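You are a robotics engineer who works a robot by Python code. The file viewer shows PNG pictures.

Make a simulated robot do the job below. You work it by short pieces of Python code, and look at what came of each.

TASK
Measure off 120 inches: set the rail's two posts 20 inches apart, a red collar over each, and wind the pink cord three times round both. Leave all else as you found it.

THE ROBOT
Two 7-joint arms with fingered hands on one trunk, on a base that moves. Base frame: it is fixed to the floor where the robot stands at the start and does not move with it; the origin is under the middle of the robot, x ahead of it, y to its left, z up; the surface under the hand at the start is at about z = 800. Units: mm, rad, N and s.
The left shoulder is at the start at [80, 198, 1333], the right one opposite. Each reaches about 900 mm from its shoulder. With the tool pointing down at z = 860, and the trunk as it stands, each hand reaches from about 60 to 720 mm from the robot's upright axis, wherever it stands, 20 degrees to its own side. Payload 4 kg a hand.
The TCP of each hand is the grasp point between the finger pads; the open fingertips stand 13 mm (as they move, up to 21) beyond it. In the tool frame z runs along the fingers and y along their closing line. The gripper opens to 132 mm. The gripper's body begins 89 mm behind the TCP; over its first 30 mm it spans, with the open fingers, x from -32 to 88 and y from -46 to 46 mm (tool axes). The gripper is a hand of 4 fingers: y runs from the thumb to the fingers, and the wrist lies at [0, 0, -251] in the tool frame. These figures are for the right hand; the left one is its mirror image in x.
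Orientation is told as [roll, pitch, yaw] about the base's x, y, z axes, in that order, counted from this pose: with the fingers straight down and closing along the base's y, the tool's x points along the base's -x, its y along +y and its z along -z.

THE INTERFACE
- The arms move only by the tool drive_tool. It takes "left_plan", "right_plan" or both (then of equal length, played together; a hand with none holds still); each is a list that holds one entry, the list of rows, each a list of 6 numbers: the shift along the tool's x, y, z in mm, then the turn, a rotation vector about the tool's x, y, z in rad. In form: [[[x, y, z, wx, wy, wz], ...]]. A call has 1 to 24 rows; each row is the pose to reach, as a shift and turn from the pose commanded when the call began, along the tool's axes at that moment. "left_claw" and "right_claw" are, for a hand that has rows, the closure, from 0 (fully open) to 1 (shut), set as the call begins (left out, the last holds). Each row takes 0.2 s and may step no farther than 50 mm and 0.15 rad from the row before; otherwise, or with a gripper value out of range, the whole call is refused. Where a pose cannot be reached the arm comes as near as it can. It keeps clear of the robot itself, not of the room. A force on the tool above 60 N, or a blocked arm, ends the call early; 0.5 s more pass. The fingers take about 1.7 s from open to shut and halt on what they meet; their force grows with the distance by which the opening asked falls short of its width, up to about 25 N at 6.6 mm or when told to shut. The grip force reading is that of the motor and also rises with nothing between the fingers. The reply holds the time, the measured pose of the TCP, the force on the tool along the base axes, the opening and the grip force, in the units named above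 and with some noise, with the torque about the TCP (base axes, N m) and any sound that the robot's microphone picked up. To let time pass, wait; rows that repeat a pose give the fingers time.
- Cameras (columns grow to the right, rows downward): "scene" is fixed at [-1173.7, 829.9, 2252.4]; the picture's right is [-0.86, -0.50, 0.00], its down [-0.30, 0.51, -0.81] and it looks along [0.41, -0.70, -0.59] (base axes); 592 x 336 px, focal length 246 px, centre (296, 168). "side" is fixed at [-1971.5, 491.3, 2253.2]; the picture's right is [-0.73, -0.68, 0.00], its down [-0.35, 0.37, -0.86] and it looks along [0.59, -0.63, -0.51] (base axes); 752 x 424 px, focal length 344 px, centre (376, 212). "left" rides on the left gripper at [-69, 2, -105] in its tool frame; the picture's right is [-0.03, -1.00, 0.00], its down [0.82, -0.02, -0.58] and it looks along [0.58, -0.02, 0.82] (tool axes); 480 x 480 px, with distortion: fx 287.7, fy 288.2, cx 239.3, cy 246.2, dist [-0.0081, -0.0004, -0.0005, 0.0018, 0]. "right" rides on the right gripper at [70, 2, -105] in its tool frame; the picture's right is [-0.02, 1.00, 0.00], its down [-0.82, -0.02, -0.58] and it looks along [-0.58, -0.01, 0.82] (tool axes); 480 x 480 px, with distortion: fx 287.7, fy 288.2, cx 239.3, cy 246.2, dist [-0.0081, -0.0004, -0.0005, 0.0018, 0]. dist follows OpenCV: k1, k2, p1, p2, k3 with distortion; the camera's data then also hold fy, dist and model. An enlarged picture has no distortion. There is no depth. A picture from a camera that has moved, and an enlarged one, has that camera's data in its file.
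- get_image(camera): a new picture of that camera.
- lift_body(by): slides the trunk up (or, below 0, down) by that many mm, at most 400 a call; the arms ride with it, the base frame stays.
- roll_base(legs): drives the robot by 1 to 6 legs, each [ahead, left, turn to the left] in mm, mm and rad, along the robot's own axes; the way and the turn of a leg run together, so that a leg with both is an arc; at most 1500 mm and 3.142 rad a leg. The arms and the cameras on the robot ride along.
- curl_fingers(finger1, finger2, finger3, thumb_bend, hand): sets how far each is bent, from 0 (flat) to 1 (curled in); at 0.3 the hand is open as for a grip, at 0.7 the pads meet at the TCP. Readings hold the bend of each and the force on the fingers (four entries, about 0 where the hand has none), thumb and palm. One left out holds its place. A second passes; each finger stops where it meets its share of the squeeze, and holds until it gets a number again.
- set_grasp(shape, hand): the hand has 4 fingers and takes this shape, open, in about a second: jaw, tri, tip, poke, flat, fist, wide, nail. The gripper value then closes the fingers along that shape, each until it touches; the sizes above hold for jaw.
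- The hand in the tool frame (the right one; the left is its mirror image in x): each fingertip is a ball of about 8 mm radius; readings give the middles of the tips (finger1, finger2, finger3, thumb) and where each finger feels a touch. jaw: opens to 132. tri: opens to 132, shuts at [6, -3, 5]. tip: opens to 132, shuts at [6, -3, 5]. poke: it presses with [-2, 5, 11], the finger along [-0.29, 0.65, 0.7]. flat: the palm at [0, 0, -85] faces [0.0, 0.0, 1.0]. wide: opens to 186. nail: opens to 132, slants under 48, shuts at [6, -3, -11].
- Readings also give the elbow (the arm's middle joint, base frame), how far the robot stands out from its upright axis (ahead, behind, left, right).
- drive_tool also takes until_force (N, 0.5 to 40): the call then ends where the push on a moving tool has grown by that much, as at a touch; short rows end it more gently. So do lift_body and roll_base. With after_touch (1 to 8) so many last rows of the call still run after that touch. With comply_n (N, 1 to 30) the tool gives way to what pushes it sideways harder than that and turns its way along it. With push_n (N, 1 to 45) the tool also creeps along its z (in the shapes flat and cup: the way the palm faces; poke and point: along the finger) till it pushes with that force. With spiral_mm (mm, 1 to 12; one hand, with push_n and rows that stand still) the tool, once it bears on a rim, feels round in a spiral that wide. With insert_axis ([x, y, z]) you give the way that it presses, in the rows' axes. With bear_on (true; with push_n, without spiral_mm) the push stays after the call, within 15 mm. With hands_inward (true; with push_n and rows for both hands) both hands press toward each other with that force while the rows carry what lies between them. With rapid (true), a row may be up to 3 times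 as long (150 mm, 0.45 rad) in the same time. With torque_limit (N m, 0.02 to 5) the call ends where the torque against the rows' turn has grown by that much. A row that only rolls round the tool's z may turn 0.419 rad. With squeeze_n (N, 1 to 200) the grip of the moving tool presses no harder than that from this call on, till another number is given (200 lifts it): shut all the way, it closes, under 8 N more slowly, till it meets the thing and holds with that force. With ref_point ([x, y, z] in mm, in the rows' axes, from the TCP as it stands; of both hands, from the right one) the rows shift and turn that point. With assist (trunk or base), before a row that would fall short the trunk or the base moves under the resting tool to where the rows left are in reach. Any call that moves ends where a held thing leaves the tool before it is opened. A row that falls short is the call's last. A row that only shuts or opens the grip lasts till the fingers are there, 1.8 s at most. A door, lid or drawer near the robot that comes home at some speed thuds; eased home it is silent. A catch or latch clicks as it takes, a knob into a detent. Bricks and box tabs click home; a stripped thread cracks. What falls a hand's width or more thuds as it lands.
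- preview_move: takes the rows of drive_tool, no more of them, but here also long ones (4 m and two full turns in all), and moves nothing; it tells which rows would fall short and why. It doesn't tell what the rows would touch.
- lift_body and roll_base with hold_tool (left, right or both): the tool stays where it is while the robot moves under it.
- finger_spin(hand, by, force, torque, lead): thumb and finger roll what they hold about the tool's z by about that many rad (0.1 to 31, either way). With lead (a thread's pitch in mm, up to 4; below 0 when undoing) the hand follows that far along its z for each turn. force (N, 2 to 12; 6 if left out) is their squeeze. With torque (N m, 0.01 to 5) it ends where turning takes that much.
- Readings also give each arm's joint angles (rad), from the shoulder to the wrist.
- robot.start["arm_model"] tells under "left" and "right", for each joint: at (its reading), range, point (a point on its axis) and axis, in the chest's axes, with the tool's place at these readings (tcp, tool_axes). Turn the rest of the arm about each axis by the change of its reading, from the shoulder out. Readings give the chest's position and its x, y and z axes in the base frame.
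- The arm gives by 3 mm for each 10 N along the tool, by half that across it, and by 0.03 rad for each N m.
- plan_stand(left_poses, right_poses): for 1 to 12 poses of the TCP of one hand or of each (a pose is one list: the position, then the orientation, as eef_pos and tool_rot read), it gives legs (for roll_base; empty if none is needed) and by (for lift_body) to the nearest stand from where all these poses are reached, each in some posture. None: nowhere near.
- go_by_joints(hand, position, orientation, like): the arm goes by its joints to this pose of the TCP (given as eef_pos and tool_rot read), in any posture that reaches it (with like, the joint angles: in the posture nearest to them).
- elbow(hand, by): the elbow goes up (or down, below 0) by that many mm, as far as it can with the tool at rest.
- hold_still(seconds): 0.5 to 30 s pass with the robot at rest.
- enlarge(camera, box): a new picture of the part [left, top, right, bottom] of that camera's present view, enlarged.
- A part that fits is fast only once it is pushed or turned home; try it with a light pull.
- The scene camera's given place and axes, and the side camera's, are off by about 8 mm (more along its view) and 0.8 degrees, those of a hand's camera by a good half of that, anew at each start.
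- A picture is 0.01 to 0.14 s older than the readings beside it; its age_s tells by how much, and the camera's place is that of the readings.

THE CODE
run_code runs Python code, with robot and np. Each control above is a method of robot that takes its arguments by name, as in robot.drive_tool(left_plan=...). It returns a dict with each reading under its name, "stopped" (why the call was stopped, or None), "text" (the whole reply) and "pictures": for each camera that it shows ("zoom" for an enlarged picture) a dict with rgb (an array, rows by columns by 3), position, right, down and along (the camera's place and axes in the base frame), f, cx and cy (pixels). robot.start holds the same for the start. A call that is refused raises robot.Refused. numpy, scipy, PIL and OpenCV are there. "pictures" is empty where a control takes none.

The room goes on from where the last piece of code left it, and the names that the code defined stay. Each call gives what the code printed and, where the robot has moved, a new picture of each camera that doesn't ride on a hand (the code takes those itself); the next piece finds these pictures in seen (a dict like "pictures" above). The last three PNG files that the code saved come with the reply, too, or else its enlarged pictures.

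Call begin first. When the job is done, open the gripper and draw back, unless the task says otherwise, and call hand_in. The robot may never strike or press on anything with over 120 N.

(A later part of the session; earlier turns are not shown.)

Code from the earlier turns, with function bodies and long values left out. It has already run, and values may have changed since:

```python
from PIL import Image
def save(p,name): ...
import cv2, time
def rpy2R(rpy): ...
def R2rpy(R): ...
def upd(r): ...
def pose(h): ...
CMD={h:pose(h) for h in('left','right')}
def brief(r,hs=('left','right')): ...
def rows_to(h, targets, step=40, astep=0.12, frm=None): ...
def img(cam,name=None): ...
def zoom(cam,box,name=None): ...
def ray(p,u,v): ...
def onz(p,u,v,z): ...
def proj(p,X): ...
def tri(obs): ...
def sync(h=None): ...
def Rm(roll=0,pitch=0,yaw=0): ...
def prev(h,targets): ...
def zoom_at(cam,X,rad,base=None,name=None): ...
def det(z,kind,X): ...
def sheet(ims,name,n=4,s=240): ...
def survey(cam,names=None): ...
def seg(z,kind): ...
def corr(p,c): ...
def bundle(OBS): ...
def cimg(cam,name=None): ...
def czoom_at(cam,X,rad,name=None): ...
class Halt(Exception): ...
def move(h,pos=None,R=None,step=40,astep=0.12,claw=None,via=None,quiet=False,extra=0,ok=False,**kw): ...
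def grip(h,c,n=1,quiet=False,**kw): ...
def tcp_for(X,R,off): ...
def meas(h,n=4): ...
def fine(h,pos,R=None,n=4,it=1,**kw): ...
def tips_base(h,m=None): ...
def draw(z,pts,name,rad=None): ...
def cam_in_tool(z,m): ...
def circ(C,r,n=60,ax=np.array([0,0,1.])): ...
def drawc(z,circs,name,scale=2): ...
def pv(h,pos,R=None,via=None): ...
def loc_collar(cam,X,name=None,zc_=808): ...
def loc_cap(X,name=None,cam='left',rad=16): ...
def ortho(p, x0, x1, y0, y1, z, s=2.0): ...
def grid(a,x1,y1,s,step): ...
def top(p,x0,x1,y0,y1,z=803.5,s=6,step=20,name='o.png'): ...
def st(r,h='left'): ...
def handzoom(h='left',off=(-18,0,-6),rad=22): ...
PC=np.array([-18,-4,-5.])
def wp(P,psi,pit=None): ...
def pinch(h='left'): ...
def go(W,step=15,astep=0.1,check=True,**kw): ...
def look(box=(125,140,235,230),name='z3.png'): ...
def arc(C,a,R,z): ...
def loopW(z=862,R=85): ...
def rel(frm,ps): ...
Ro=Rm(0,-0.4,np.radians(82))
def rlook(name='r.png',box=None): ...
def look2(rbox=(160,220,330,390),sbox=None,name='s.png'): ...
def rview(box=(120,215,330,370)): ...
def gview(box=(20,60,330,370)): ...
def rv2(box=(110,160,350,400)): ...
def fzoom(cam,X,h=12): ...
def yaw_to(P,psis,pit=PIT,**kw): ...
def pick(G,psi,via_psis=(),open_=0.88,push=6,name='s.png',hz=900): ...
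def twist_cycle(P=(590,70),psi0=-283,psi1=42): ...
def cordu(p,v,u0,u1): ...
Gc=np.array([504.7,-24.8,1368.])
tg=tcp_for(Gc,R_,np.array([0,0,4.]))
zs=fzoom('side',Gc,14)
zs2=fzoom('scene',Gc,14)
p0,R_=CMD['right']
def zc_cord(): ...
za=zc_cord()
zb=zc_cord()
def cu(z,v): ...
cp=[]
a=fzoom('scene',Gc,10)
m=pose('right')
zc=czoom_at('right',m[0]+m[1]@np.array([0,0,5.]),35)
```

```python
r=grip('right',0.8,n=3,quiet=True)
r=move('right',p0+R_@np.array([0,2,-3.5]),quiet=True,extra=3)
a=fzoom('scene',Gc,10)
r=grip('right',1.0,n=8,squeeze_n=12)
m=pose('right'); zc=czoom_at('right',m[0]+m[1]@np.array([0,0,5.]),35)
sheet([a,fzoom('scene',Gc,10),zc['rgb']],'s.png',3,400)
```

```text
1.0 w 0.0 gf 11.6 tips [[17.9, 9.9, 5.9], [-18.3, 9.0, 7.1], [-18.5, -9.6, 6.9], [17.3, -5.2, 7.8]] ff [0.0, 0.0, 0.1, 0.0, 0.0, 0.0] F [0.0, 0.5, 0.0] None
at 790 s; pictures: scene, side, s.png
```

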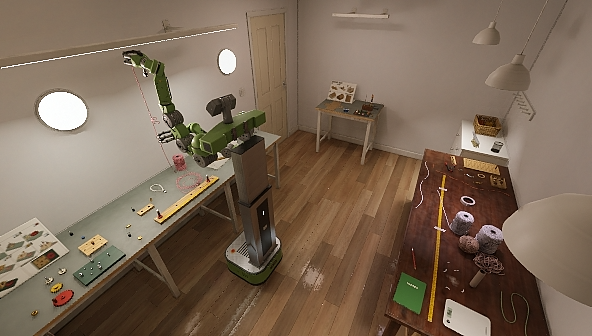

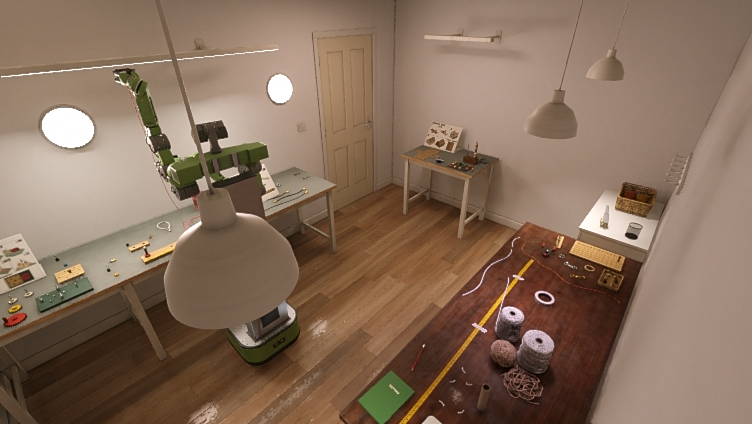

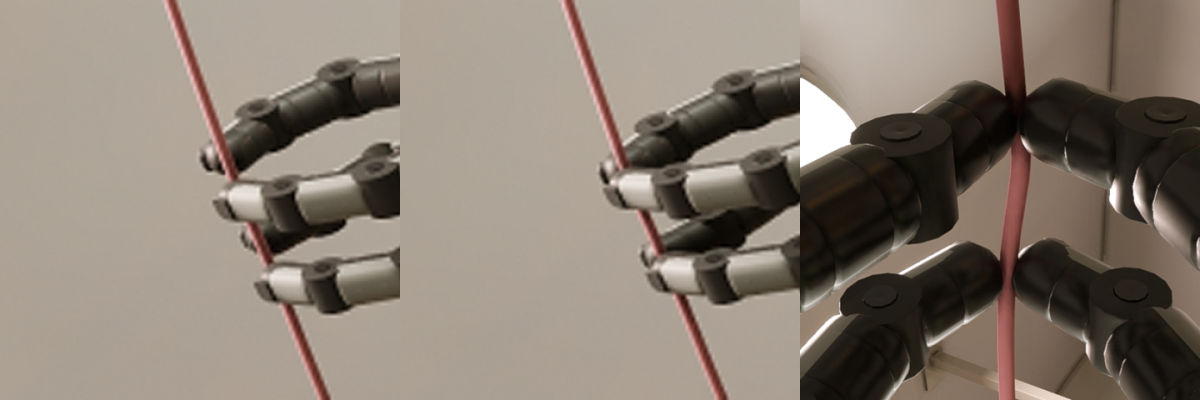

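```python
ims=[]
for i in range(6):
    r=move('right',CMD['right'][0]+[0,0,-30],step=6,until_force=2.0,ok=True,quiet=True)
    r2=upd(robot.hold_still(seconds=0.6)); print(r['stopped'],r2['right_eef_pos'],'FR',r2['right_mean force'],'FL',r2['left_mean force'])
    ims.append(fzoom('scene',np.array([485,-30,1500-15*i]),24))
    if r['stopped']: break
sheet(ims,'s.png',3,380)
```

```text
None [498.9, -31.5, 1340.3] FR [0.05, -0.12, 0.27] FL [-0.17, 0.06, -0.35]
None [498.9, -31.1, 1310.6] FR [-0.09, 0.22, -0.28] FL [0.1, -0.13, 0.26]
None [499.6, -32.5, 1279.8] FR [-0.07, -0.05, 0.11] FL [0.15, 0.32, -0.27]
None [500.1, -32.1, 1249.5] FR [0.17, -0.07, 0.26] FL [-0.38, 0.07, 0.26]
None [499.4, -31.2, 1219.1] FR [-0.27, -0.22, 0.07] FL [0.05, -0.21, -0.1]
None [499.6, -31.6, 1189.8] FR [-0.18, -0.25, -0.21] FL [-0.08, 0.42, 0.06]
at 804 s; pictures: scene, side, s.png
```

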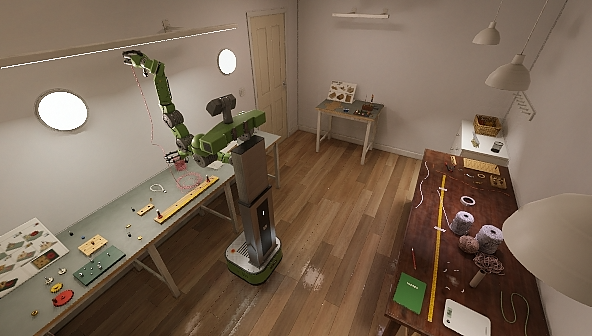

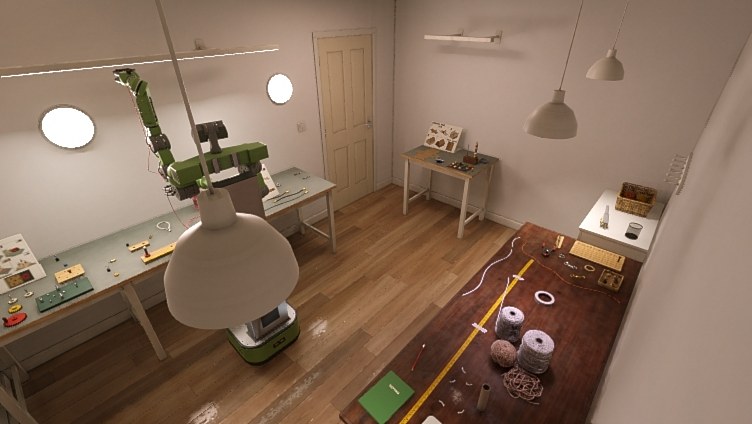

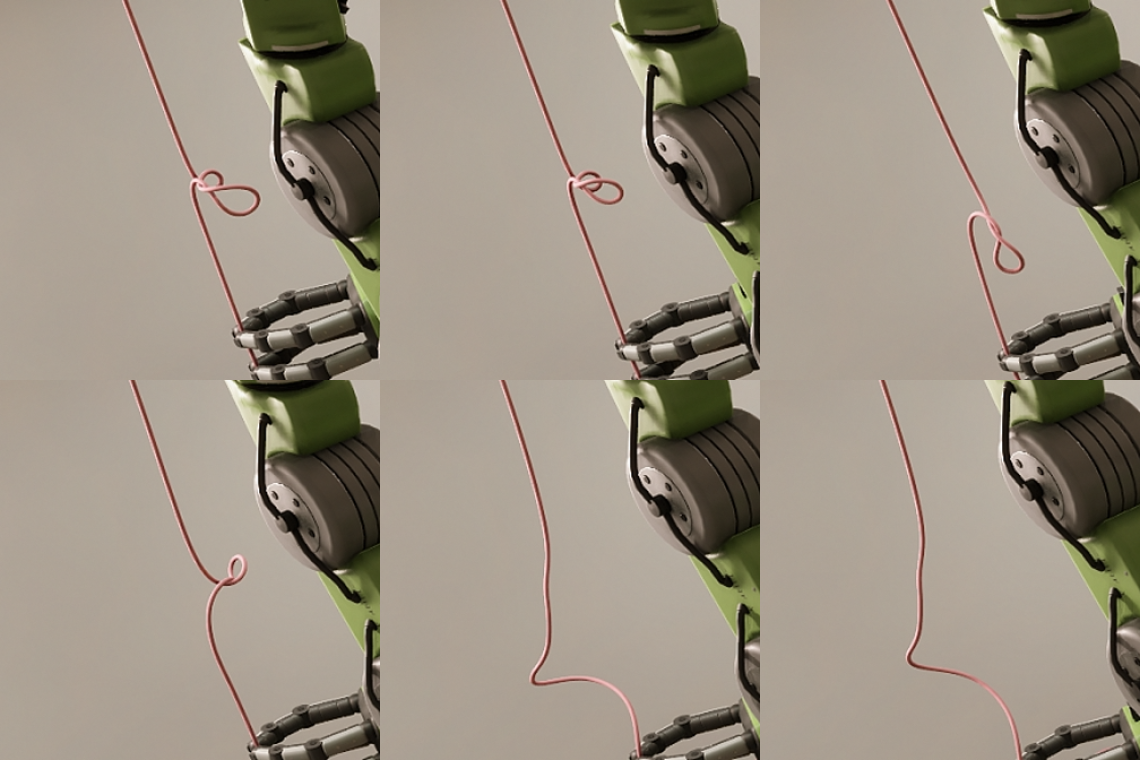

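```python
r=robot.hold_still(seconds=0.5)
print(r['text'][:1500])
import inspect
zoom('scene',(90,40,290,240),'a.png')
zoom('side',(200,60,440,300),'b.png')
```

```text
time: 807.0
left_eef_pos: [477.8, -18.2, 1945.0]
left_tool_rot: [3.132, 1.391, -0.005]
left_force: [-0.1, 0.1, 0.1]
left_mean force: [-0.01, -0.01, 0.02]
left_ft_torque: [-0.05, -0.04, -0.03]
left_grip_width: 0.1
left_grasp_force: 11.1
left_shape: nail
left_bend: [0.75, 0.76, 0.75, 0.85]
left_finger forces: [0.0, 0.0, 0.0, 0.0, 0.0, 0.0]
left_fingertips: [[-17.6, 4.6, -10.5], [17.6, 4.8, -9.4], [17.4, -4.6, -10.4], [-19.0, -7.4, -10.6]]
left_joint angles: [0.005, 1.904, 0.621, 0.74, 0.578, -1.829, -0.993]
left_elbow: [229.7, -19.5, 1593.2]
right_eef_pos: [499.6, -31.6, 1189.8]
right_tool_rot: [-0.022, -1.494, 1.101]
right_force: [-1.0, 0.1, -0.1]
right_mean force: [0.04, -0.25, 0.17]
right_ft_torque: [0.02, -0.02, 0.0]
right_grip_width: 0.0
right_grasp_force: 12.1
right_shape: jaw
right_bend: [0.68, 0.69, 0.69, 0.7]
right_finger forces: [0.0, 0.0, 0.1, 0.1, 0.0, 0.0]
right_fingertips: [[17.9, 9.9, 5.9], [-18.3, 9.0, 7.1], [-18.5, -9.6, 6.9], [17.3, -5.2, 7.8]]
right_joint angles: [-0.412, -0.185, 1.0, 1.148, 1.279, -0.937, -2.244]
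right_elbow: [106.9, -369.9, 1125.5]
trunk travel left (down, up): [-790.0, 50.0]
robot x, y, heading: [-79.9, -219.2, -0.001]
stands out: [607.0, 275.0, 275.0, 286.0]
chest position: [-75.2, -220.0, 1379.1]
chest axes: [[1.0, -0.0009, -0.0023], [0.0009, 1.0, -0.0005], [0.0023, 0.0005, 1.0]]
stops so far: 2
at 807 s; pictures: scene, side, a.png, b.png
```

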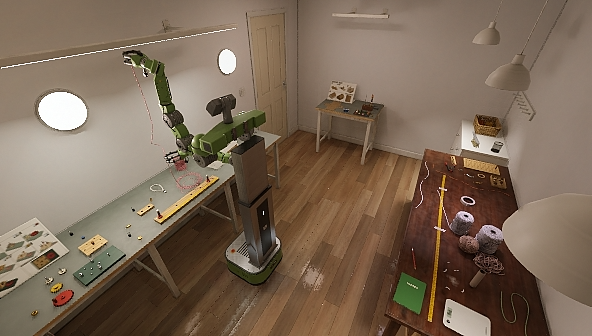

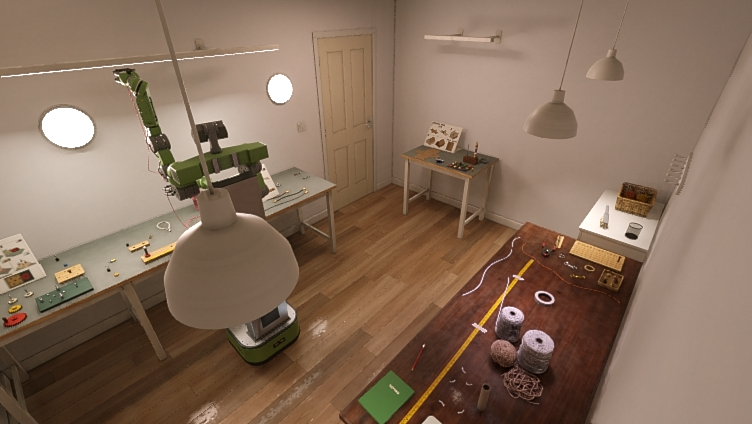

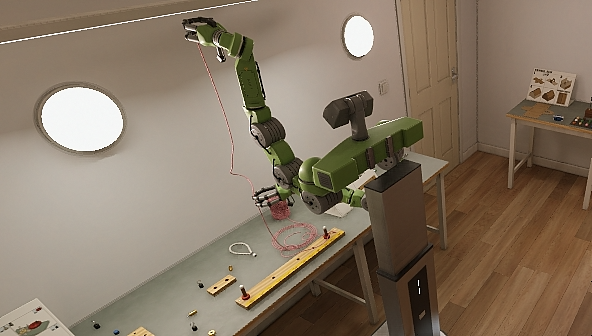

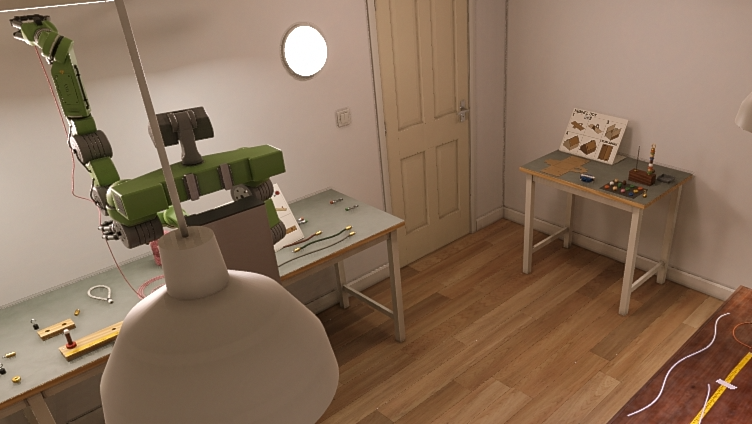

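```python
sync()
r=grip('right',0.45,n=6)
a=zoom('scene',(115,40,235,220))['rgb']
p,R=CMD['right']
move('right',p-R[:,2]*130,R,step=20,quiet=True)
b=zoom('scene',(115,40,235,220))['rgb']
c=zoom('scene',(140,150,230,230),'c.png')['rgb']
Image.fromarray(np.hstack([a[:,150:-150],b[:,150:-150]])).resize((1168,672)).save('a.png')
print(a.shape)
print(Ro)
```

```text
0.45 w 71.9 gf 0.1 tips [[17.9, 44.9, 4.9], [-18.4, 43.8, 5.1], [-19.0, -43.9, 4.8], [18.1, -44.3, 4.7]] ff [0.0, 0.0, 0.1, 0.1, 0.1, 0.1] F [-0.1, 0.4, -0.3] None
(336, 592, 3)
[[-0.128 -0.99   0.054]
 [-0.912  0.139  0.386]
 [-0.389  0.    -0.921]]
at 812 s; pictures: scene, side, c.png, a.png
```

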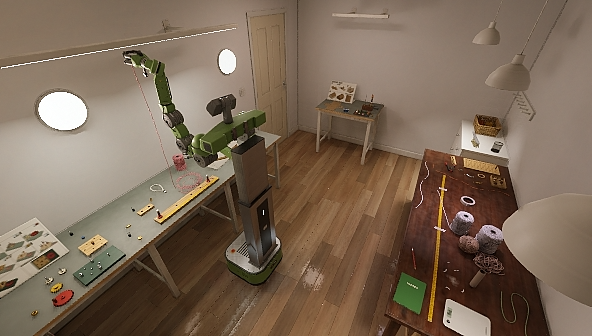

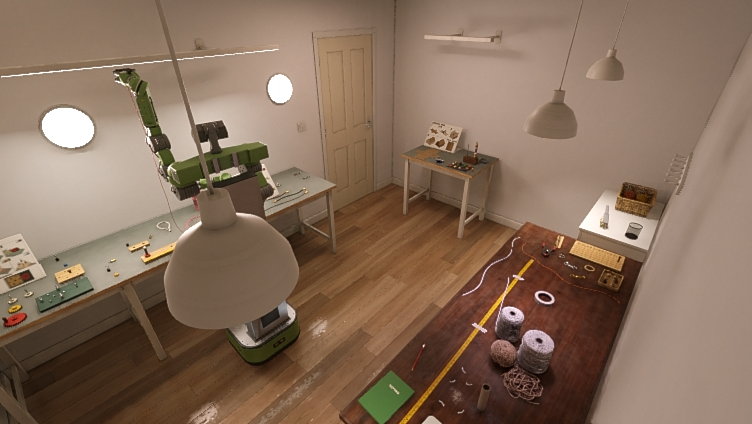

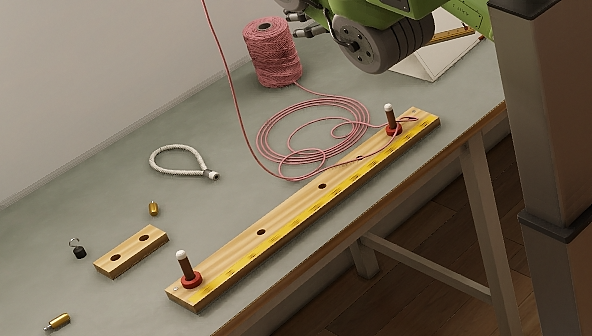

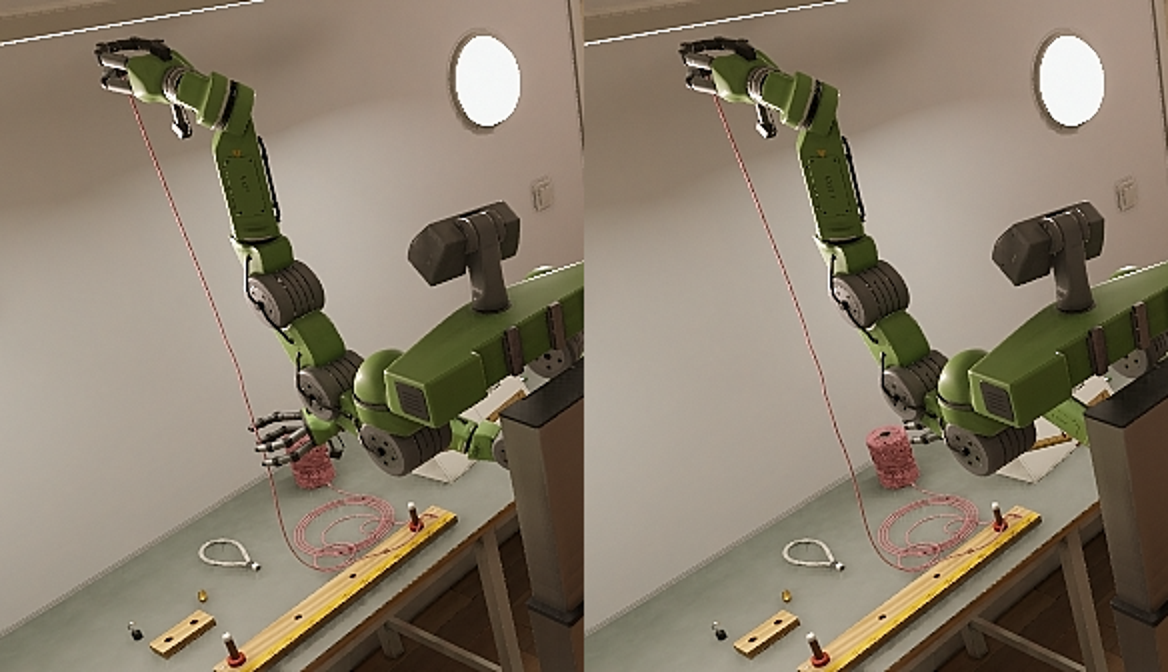

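```python
Rh=Rm(0,-0.45,np.radians(82))
p,R=CMD['right']; print(p)
via=[(np.array([400,-330,1150.]),Rm(0,-1.1,np.radians(70)))]
print(pv('right',[385,-595,1020],Rh,via=via))
move('right',[385,-595,1020],Rh,via=via,claw=0.0,extra=2)
rlook('r.png')
Image.fromarray(rv2((110,160,350,400))).resize((800,800)).save('s.png')
```

```text
[ 438.386 -145.852 1199.771]
preview: every row is in reach
True
t 818.4 stopped None
  right pos [384.4, -593.4, 1019.0] rot [0.001, -0.449, 1.433] F [1.3, -0.1, 0.0] T [0.07, -0.01, -0.03] w 132.2 gf 0.0
at 819 s; pictures: scene, side, r.png, s.png
```

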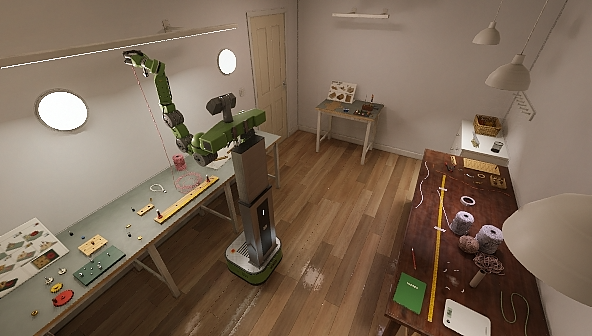

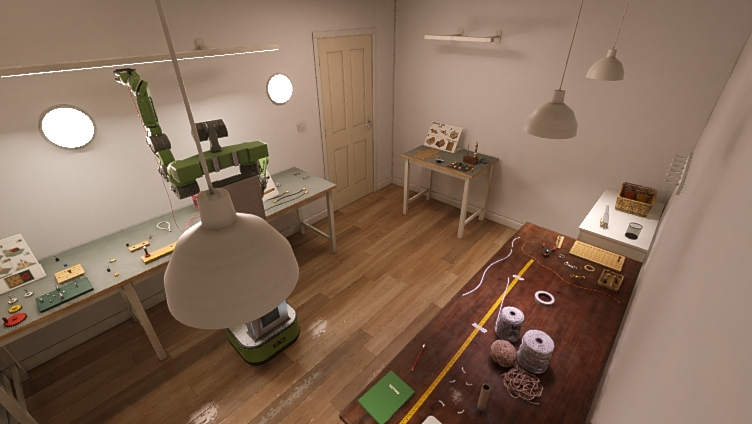

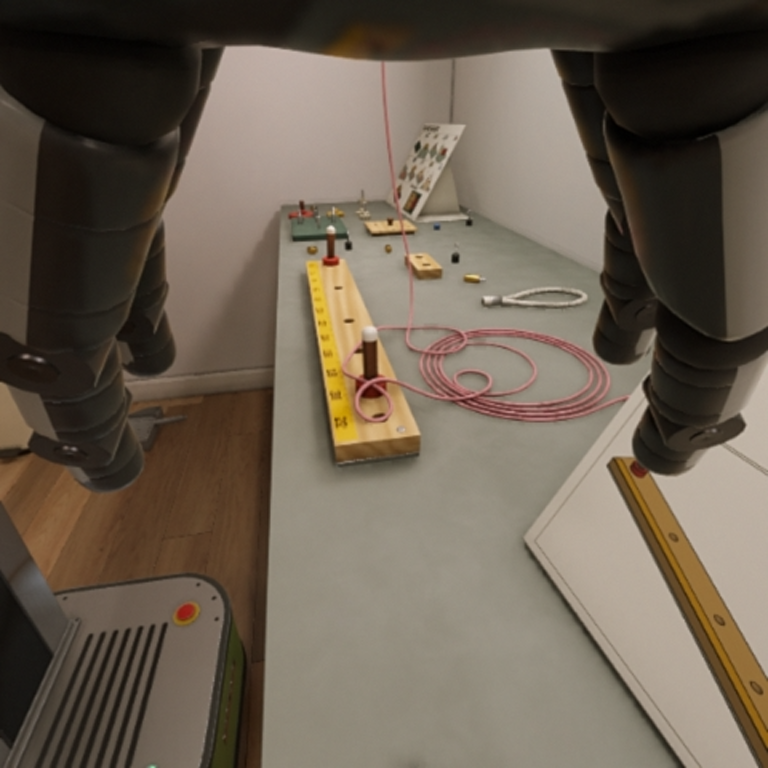

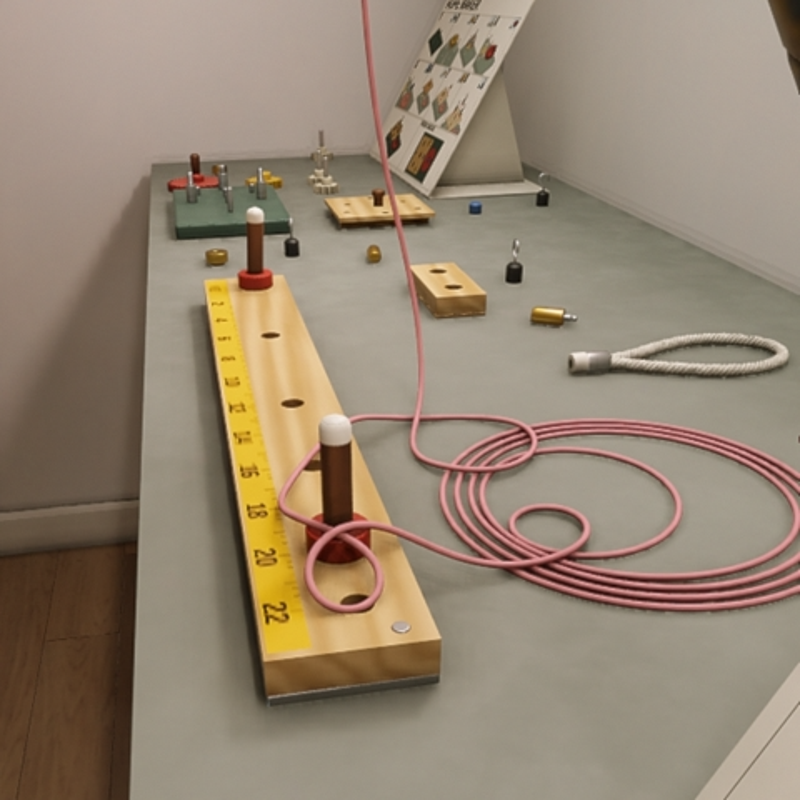

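```python
print(pinch(),PC)
ims=[]
for P,psi,pit in (([450,100,1935],-175,1.8),([420,220,1940],-168,1.85),([400,320,1940],-160,1.9)):
    go([(P,psi,pit)],step=15)
    ims.append(rv2((130,160,350,380)))
sheet(ims,'s.png',3,520)
zoom('scene',(130,150,230,230),'c.png')
```

```text
[ 474.215  -19.411 1925.993] [-18.   -1.9  -5. ]
preview: every row is in reach
pinch [ 451.228   97.329 1935.747] F [-0.26, -0.05, -0.14] [0.2, 0.3, 0.3] gf 11.6 j [0.452, 1.838, 0.723, 0.698, 0.899, -1.747, -0.995]
preview: every row is in reach
pinch [ 420.367  216.542 1941.326] F [-0.28, -0.07, 0.12] [0.5, -0.6, 0.2] gf 11.3 j [0.812, 1.831, 0.663, 0.686, 1.068, -1.581, -1.084]
preview: every row is in reach
pinch [ 400.481  316.47  1942.452] F [0.19, 0.02, 0.14] [0.3, 0.2, -0.1] gf 11.5 j [0.981, 1.833, 0.56, 0.675, 1.045, -1.396, -1.22]
at 828 s; pictures: scene, side, s.png, c.png
```

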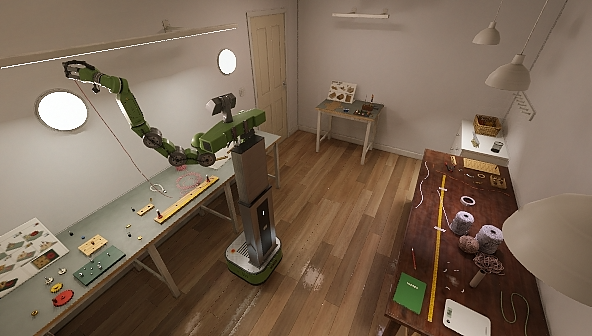

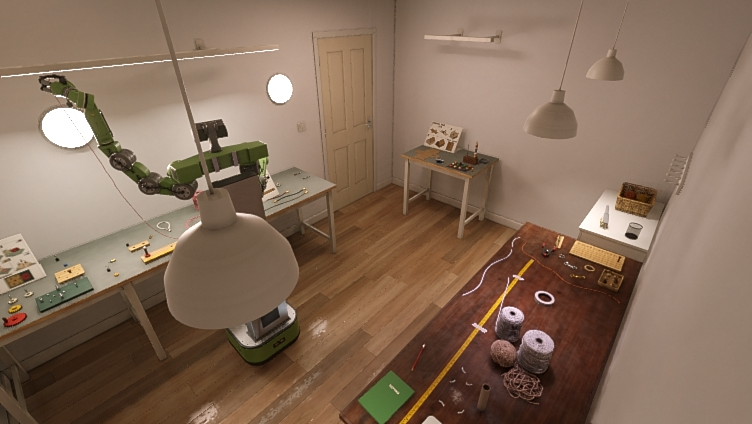

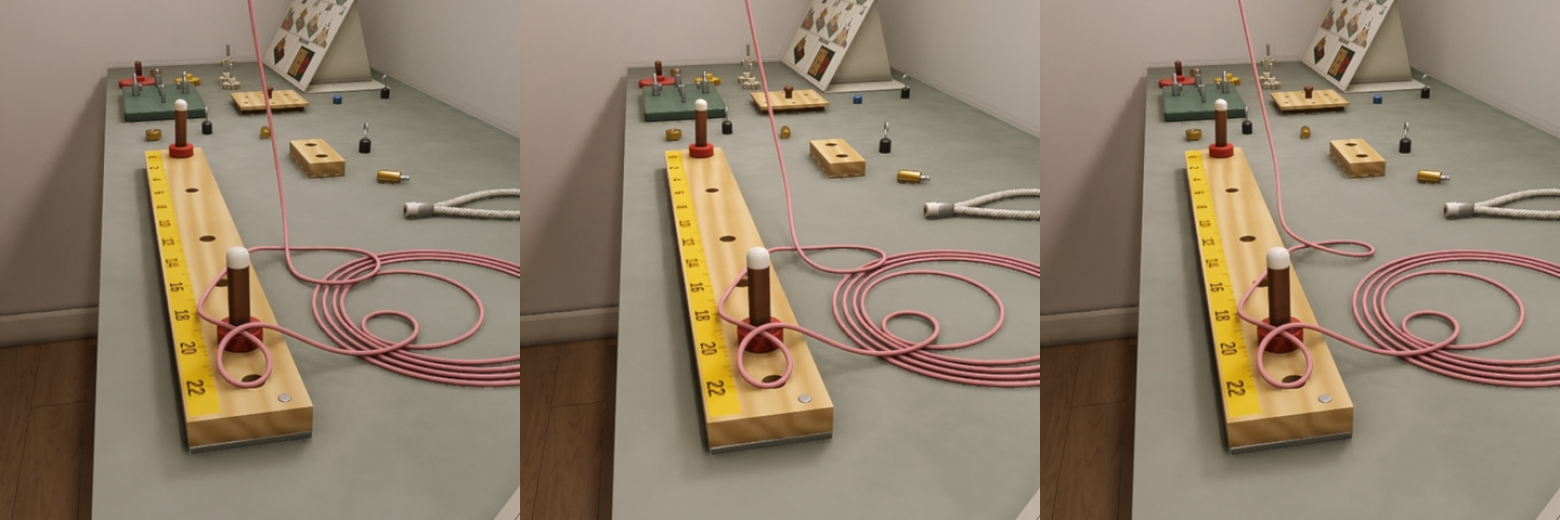

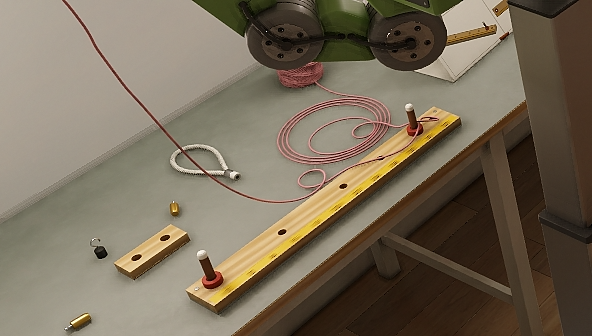

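```python
ims=[]
for P,psi,pit in (([385,370,1942],-155,1.9),([370,420,1945],-150,1.9),([355,460,1945],-145,1.9)):
    T=wp(P,psi,pit)
    if not pv('left',*T): break
    go([(P,psi,pit)],step=10)
    ims.append(rv2((130,160,350,380)))
sheet(ims,'s.png',3,520)
zoom('scene',(130,150,230,230),'c.png')
```

```text
preview: every row is in reach
preview: every row is in reach
pinch [ 385.484  367.543 1941.157] F [0.21, -0.05, -0.34] [-0.5, -0.7, 0.2] gf 11.5 j [1.054, 1.89, 0.48, 0.625, 1.031, -1.323, -1.297]
preview: every row is in reach
preview: every row is in reach
pinch [ 370.43   417.327 1946.455] F [0.03, 0.11, -0.31] [0.0, 0.2, -0.5] gf 11.1 j [1.108, 1.981, 0.368, 0.55, 0.995, -1.23, -1.389]
preview: every row is in reach
preview: every row is in reach
pinch [ 355.414  456.717 1947.956] F [-0.15, 0.08, 0.14] [0.8, 0.8, 0.2] gf 11.6 j [1.145, 2.058, 0.274, 0.492, 0.944, -1.147, -1.459]
at 836 s; pictures: scene, side, s.png, c.png
```

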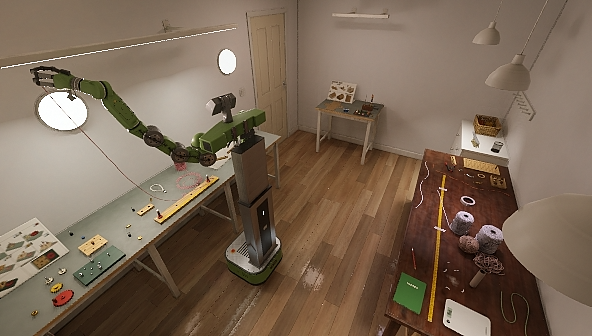

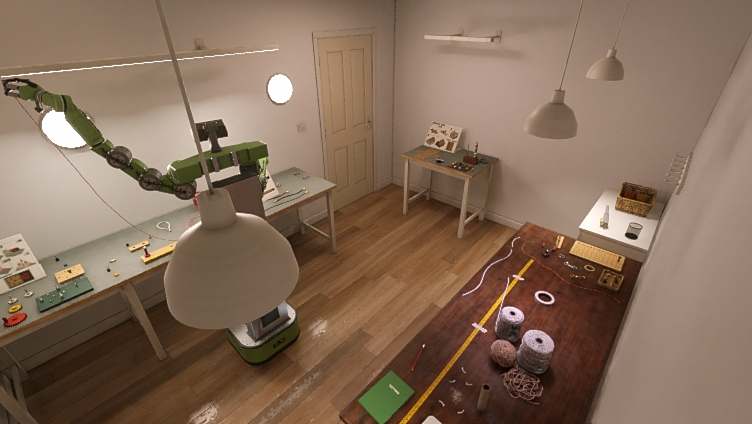

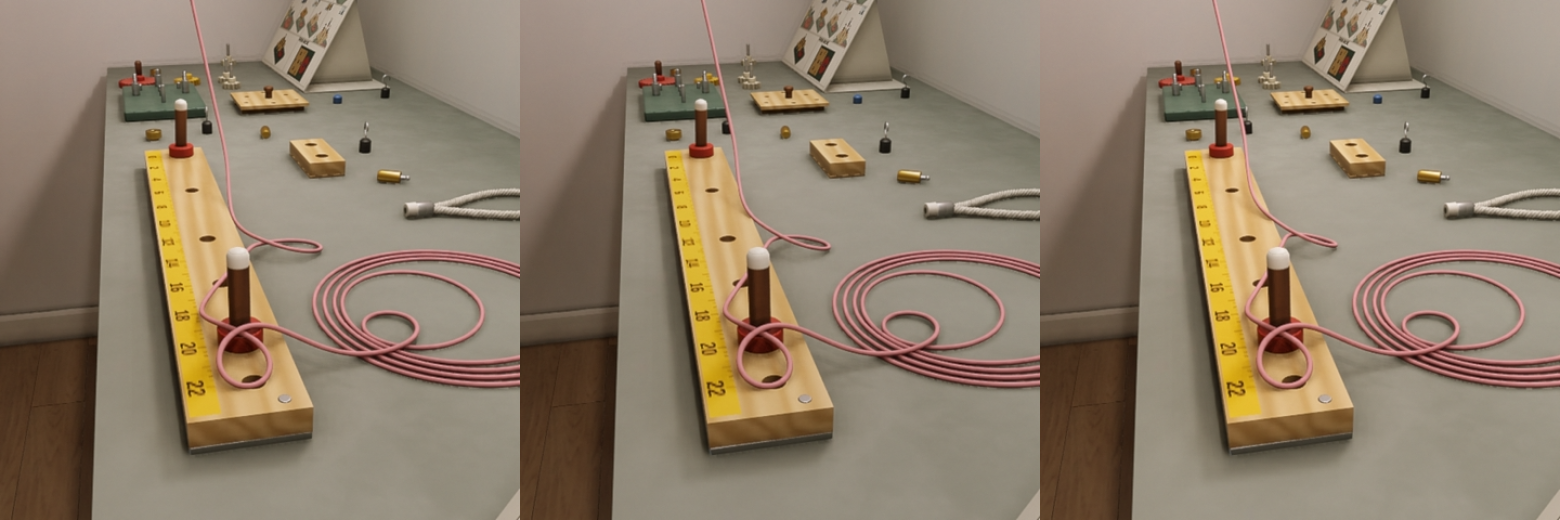

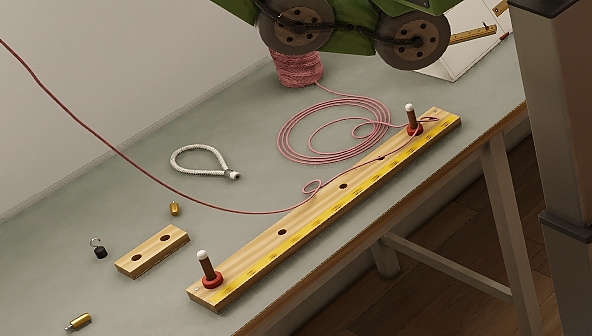

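```python
p=cimg('right')
def rz(X,h=22):
    u,v=proj(p,X); return zoom('right',[u-h,v-h,u+h,v+h])['rgb'][::-1,::-1].copy()
a=rz([465,-80,830]); b=rz([415,-310,835],34); c=rz([545,-260,805],34)
d=fzoom('scene',[465,-80,830],10)
sheet([a,b,c,d],'s.png',2,600)
```

```text
at 836 s; pictures: s.png
```

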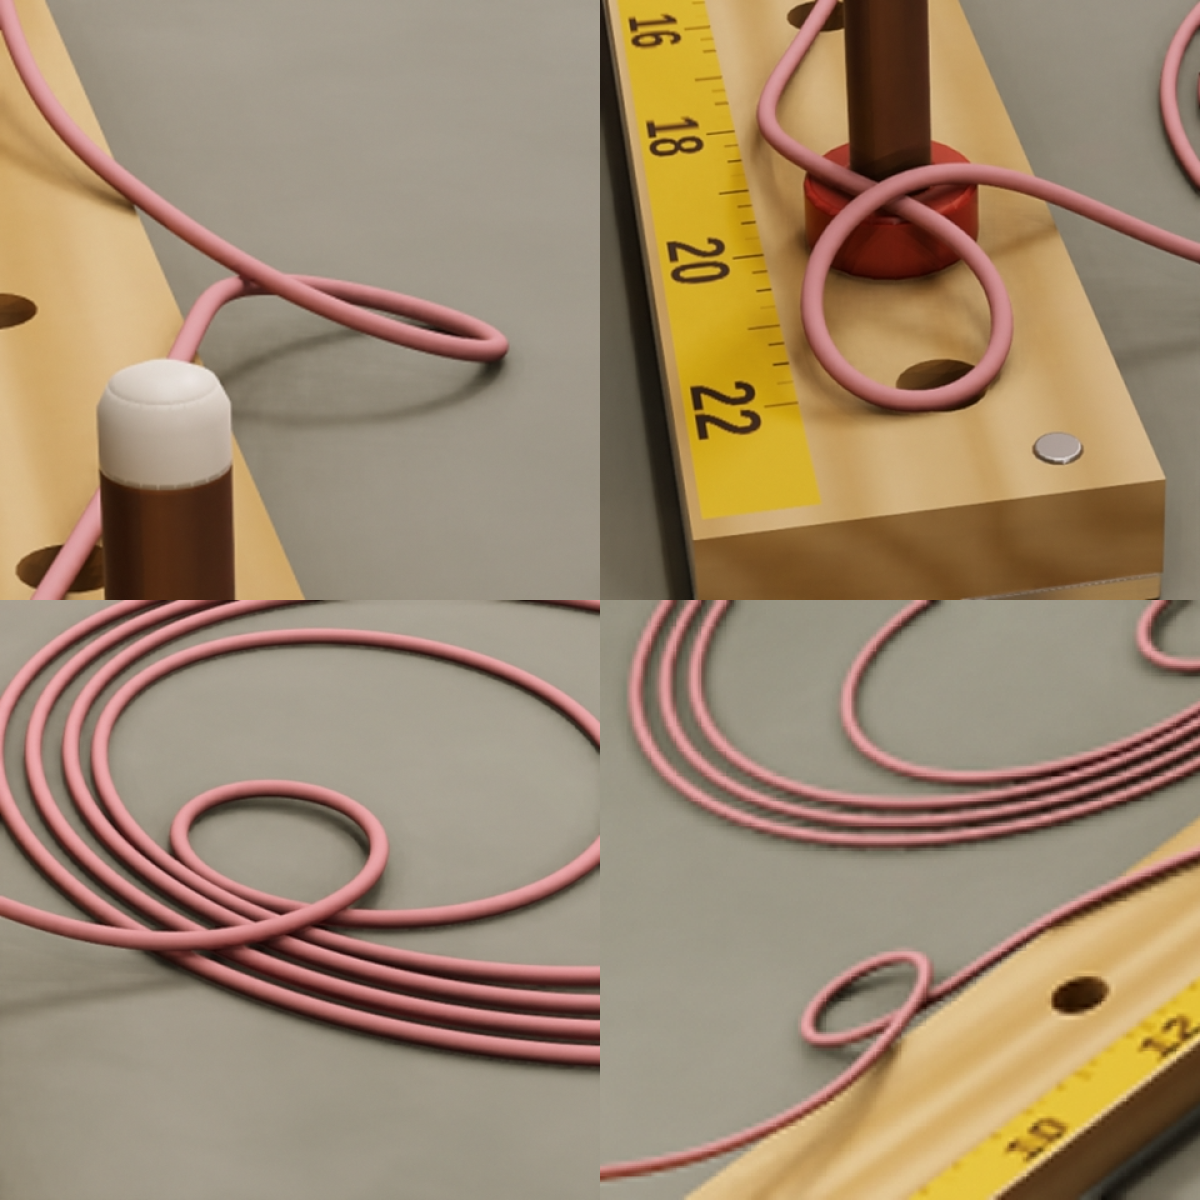

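```python
Ru=Rm(0,-1.15,np.radians(85))
print(pv('right',[385,-590,1080],Ru))
move('right',[385,-590,1080],Ru,extra=3)
robot.hold_still(seconds=1.5)
p=rlook('r.png')
print(proj(p,pinch()),proj(p,[430,-60,830]))
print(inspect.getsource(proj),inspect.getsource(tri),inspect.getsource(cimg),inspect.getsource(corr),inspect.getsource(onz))
zs=zoom('scene',(50,60,220,220),'a.png')
```

```text
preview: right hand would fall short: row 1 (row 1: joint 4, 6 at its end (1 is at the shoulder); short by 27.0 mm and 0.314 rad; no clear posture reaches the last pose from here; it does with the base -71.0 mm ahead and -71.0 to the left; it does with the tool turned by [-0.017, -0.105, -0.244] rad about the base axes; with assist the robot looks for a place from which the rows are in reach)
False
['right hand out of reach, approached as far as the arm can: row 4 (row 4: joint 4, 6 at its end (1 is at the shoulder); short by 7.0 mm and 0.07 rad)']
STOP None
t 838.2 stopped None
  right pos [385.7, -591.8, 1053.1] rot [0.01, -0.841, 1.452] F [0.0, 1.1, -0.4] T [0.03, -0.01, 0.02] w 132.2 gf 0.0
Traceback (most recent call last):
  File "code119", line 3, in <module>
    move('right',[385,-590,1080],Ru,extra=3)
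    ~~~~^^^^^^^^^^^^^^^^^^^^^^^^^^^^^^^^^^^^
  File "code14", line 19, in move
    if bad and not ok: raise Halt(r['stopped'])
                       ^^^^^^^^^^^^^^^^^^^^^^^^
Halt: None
at 838 s; pictures: scene, side
```

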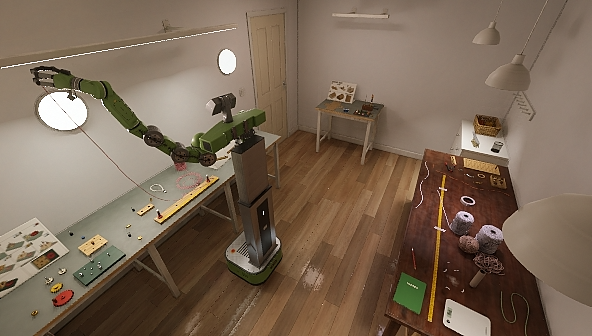

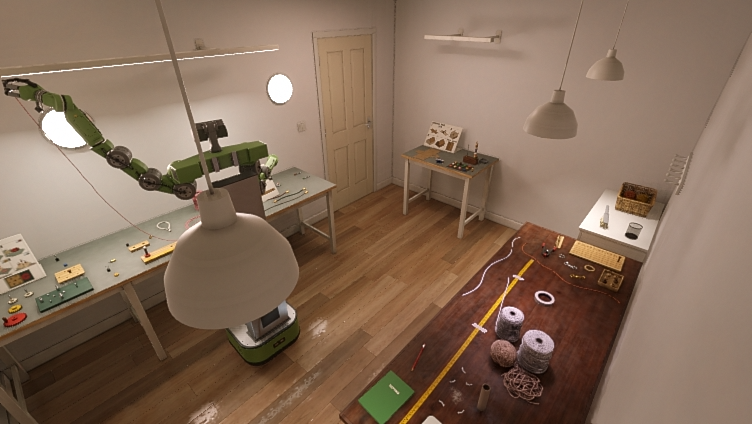

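```python
sync('right')
best=None
for pos,pit,yaw in (([450,-480,1120],-1.15,78),([470,-450,1150],-1.15,75),([480,-420,1180],-1.15,70)):
    Ru=Rm(0,pit,np.radians(yaw))
    if pv('right',pos,Ru): best=(pos,Ru); break
if best:
    move('right',*best,extra=3)
robot.hold_still(seconds=1.5)
p=rlook('r.png')
print(proj(p,pinch()),proj(p,[430,-60,830]))
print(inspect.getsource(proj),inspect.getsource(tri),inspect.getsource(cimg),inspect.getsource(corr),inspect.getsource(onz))
zs=zoom('scene',(50,60,220,220),'a.png')
```

```text
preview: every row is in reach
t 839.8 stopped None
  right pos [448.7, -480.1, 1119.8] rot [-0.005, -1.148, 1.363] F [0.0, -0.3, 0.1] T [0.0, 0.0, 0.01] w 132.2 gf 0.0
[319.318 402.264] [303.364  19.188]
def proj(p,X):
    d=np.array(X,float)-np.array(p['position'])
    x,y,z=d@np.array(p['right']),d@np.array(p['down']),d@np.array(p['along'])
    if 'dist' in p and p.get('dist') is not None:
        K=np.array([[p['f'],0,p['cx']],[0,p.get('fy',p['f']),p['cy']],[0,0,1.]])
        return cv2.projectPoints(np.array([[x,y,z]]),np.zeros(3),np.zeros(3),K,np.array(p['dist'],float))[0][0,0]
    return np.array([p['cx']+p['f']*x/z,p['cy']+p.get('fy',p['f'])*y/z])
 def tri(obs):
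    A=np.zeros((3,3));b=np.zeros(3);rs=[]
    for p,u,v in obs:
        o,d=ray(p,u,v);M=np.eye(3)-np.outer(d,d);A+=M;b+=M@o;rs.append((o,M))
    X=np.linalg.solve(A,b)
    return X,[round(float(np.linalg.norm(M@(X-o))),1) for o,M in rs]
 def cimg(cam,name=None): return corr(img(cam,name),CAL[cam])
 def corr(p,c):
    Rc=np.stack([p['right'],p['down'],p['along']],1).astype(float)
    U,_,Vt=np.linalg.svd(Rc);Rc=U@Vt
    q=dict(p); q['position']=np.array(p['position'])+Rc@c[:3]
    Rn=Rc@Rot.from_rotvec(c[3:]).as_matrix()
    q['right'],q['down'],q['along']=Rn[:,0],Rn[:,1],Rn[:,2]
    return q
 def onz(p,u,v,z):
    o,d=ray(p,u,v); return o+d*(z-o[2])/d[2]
at 841 s; pictures: scene, side, r.png, a.png
```

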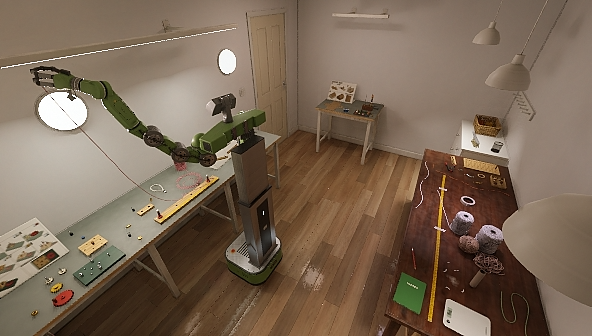

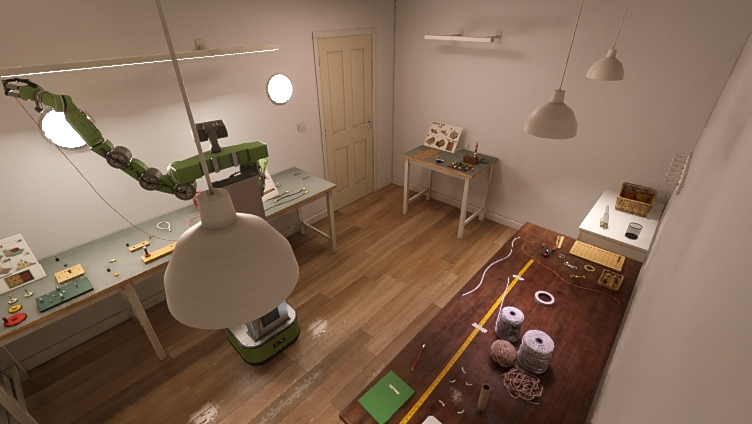

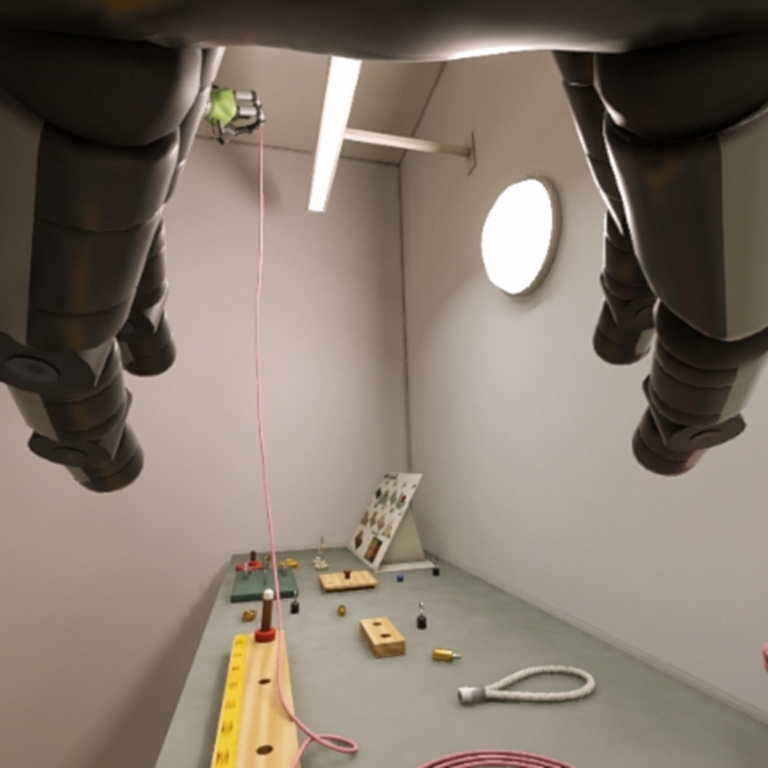

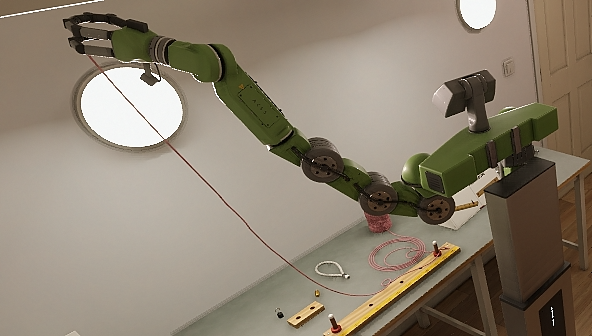

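```python
pr=cimg('right'); ps_=seen['scene']
# guide curve
g=np.array([[430,-30,835],[425,50,880],[415,130,990],[400,220,1190],[385,300,1420],[370,380,1680],[355,457,1940]],float)
def trace(cam,pfull,boxes,thr):
    pts=[];ims=[]
    for b in boxes:
        z=zoom(cam,b); a=z['rgb'].astype(float)
        m=(a[...,0]-a[...,1])/(a[...,0]+a[...,1]+20)
        m=cv2.GaussianBlur(m,(0,0),1.0); m=m-cv2.medianBlur((np.clip(m*400+100,0,255)).astype(np.uint8),31).astype(float)/400+0.25
        ims.append((z,m))
    return ims
R_=trace('right',pr,[[270,300,370,400],[270,210,370,310],[265,120,365,220],[260,30,360,130]],0.1)
S_=trace('scene',ps_,[[50,80,110,115],[75,108,135,143],[95,135,155,170],[115,162,175,197]],0.1)
sheet([z['rgb'] for z,m in R_]+[z['rgb'] for z,m in S_],'s.png',4,380)
sheet([np.repeat(np.clip(m*1200,0,255).astype(np.uint8)[...,None],3,2) for z,m in R_+S_],'t.png',4,380)
```

```text
at 841 s; pictures: s.png, t.png
```

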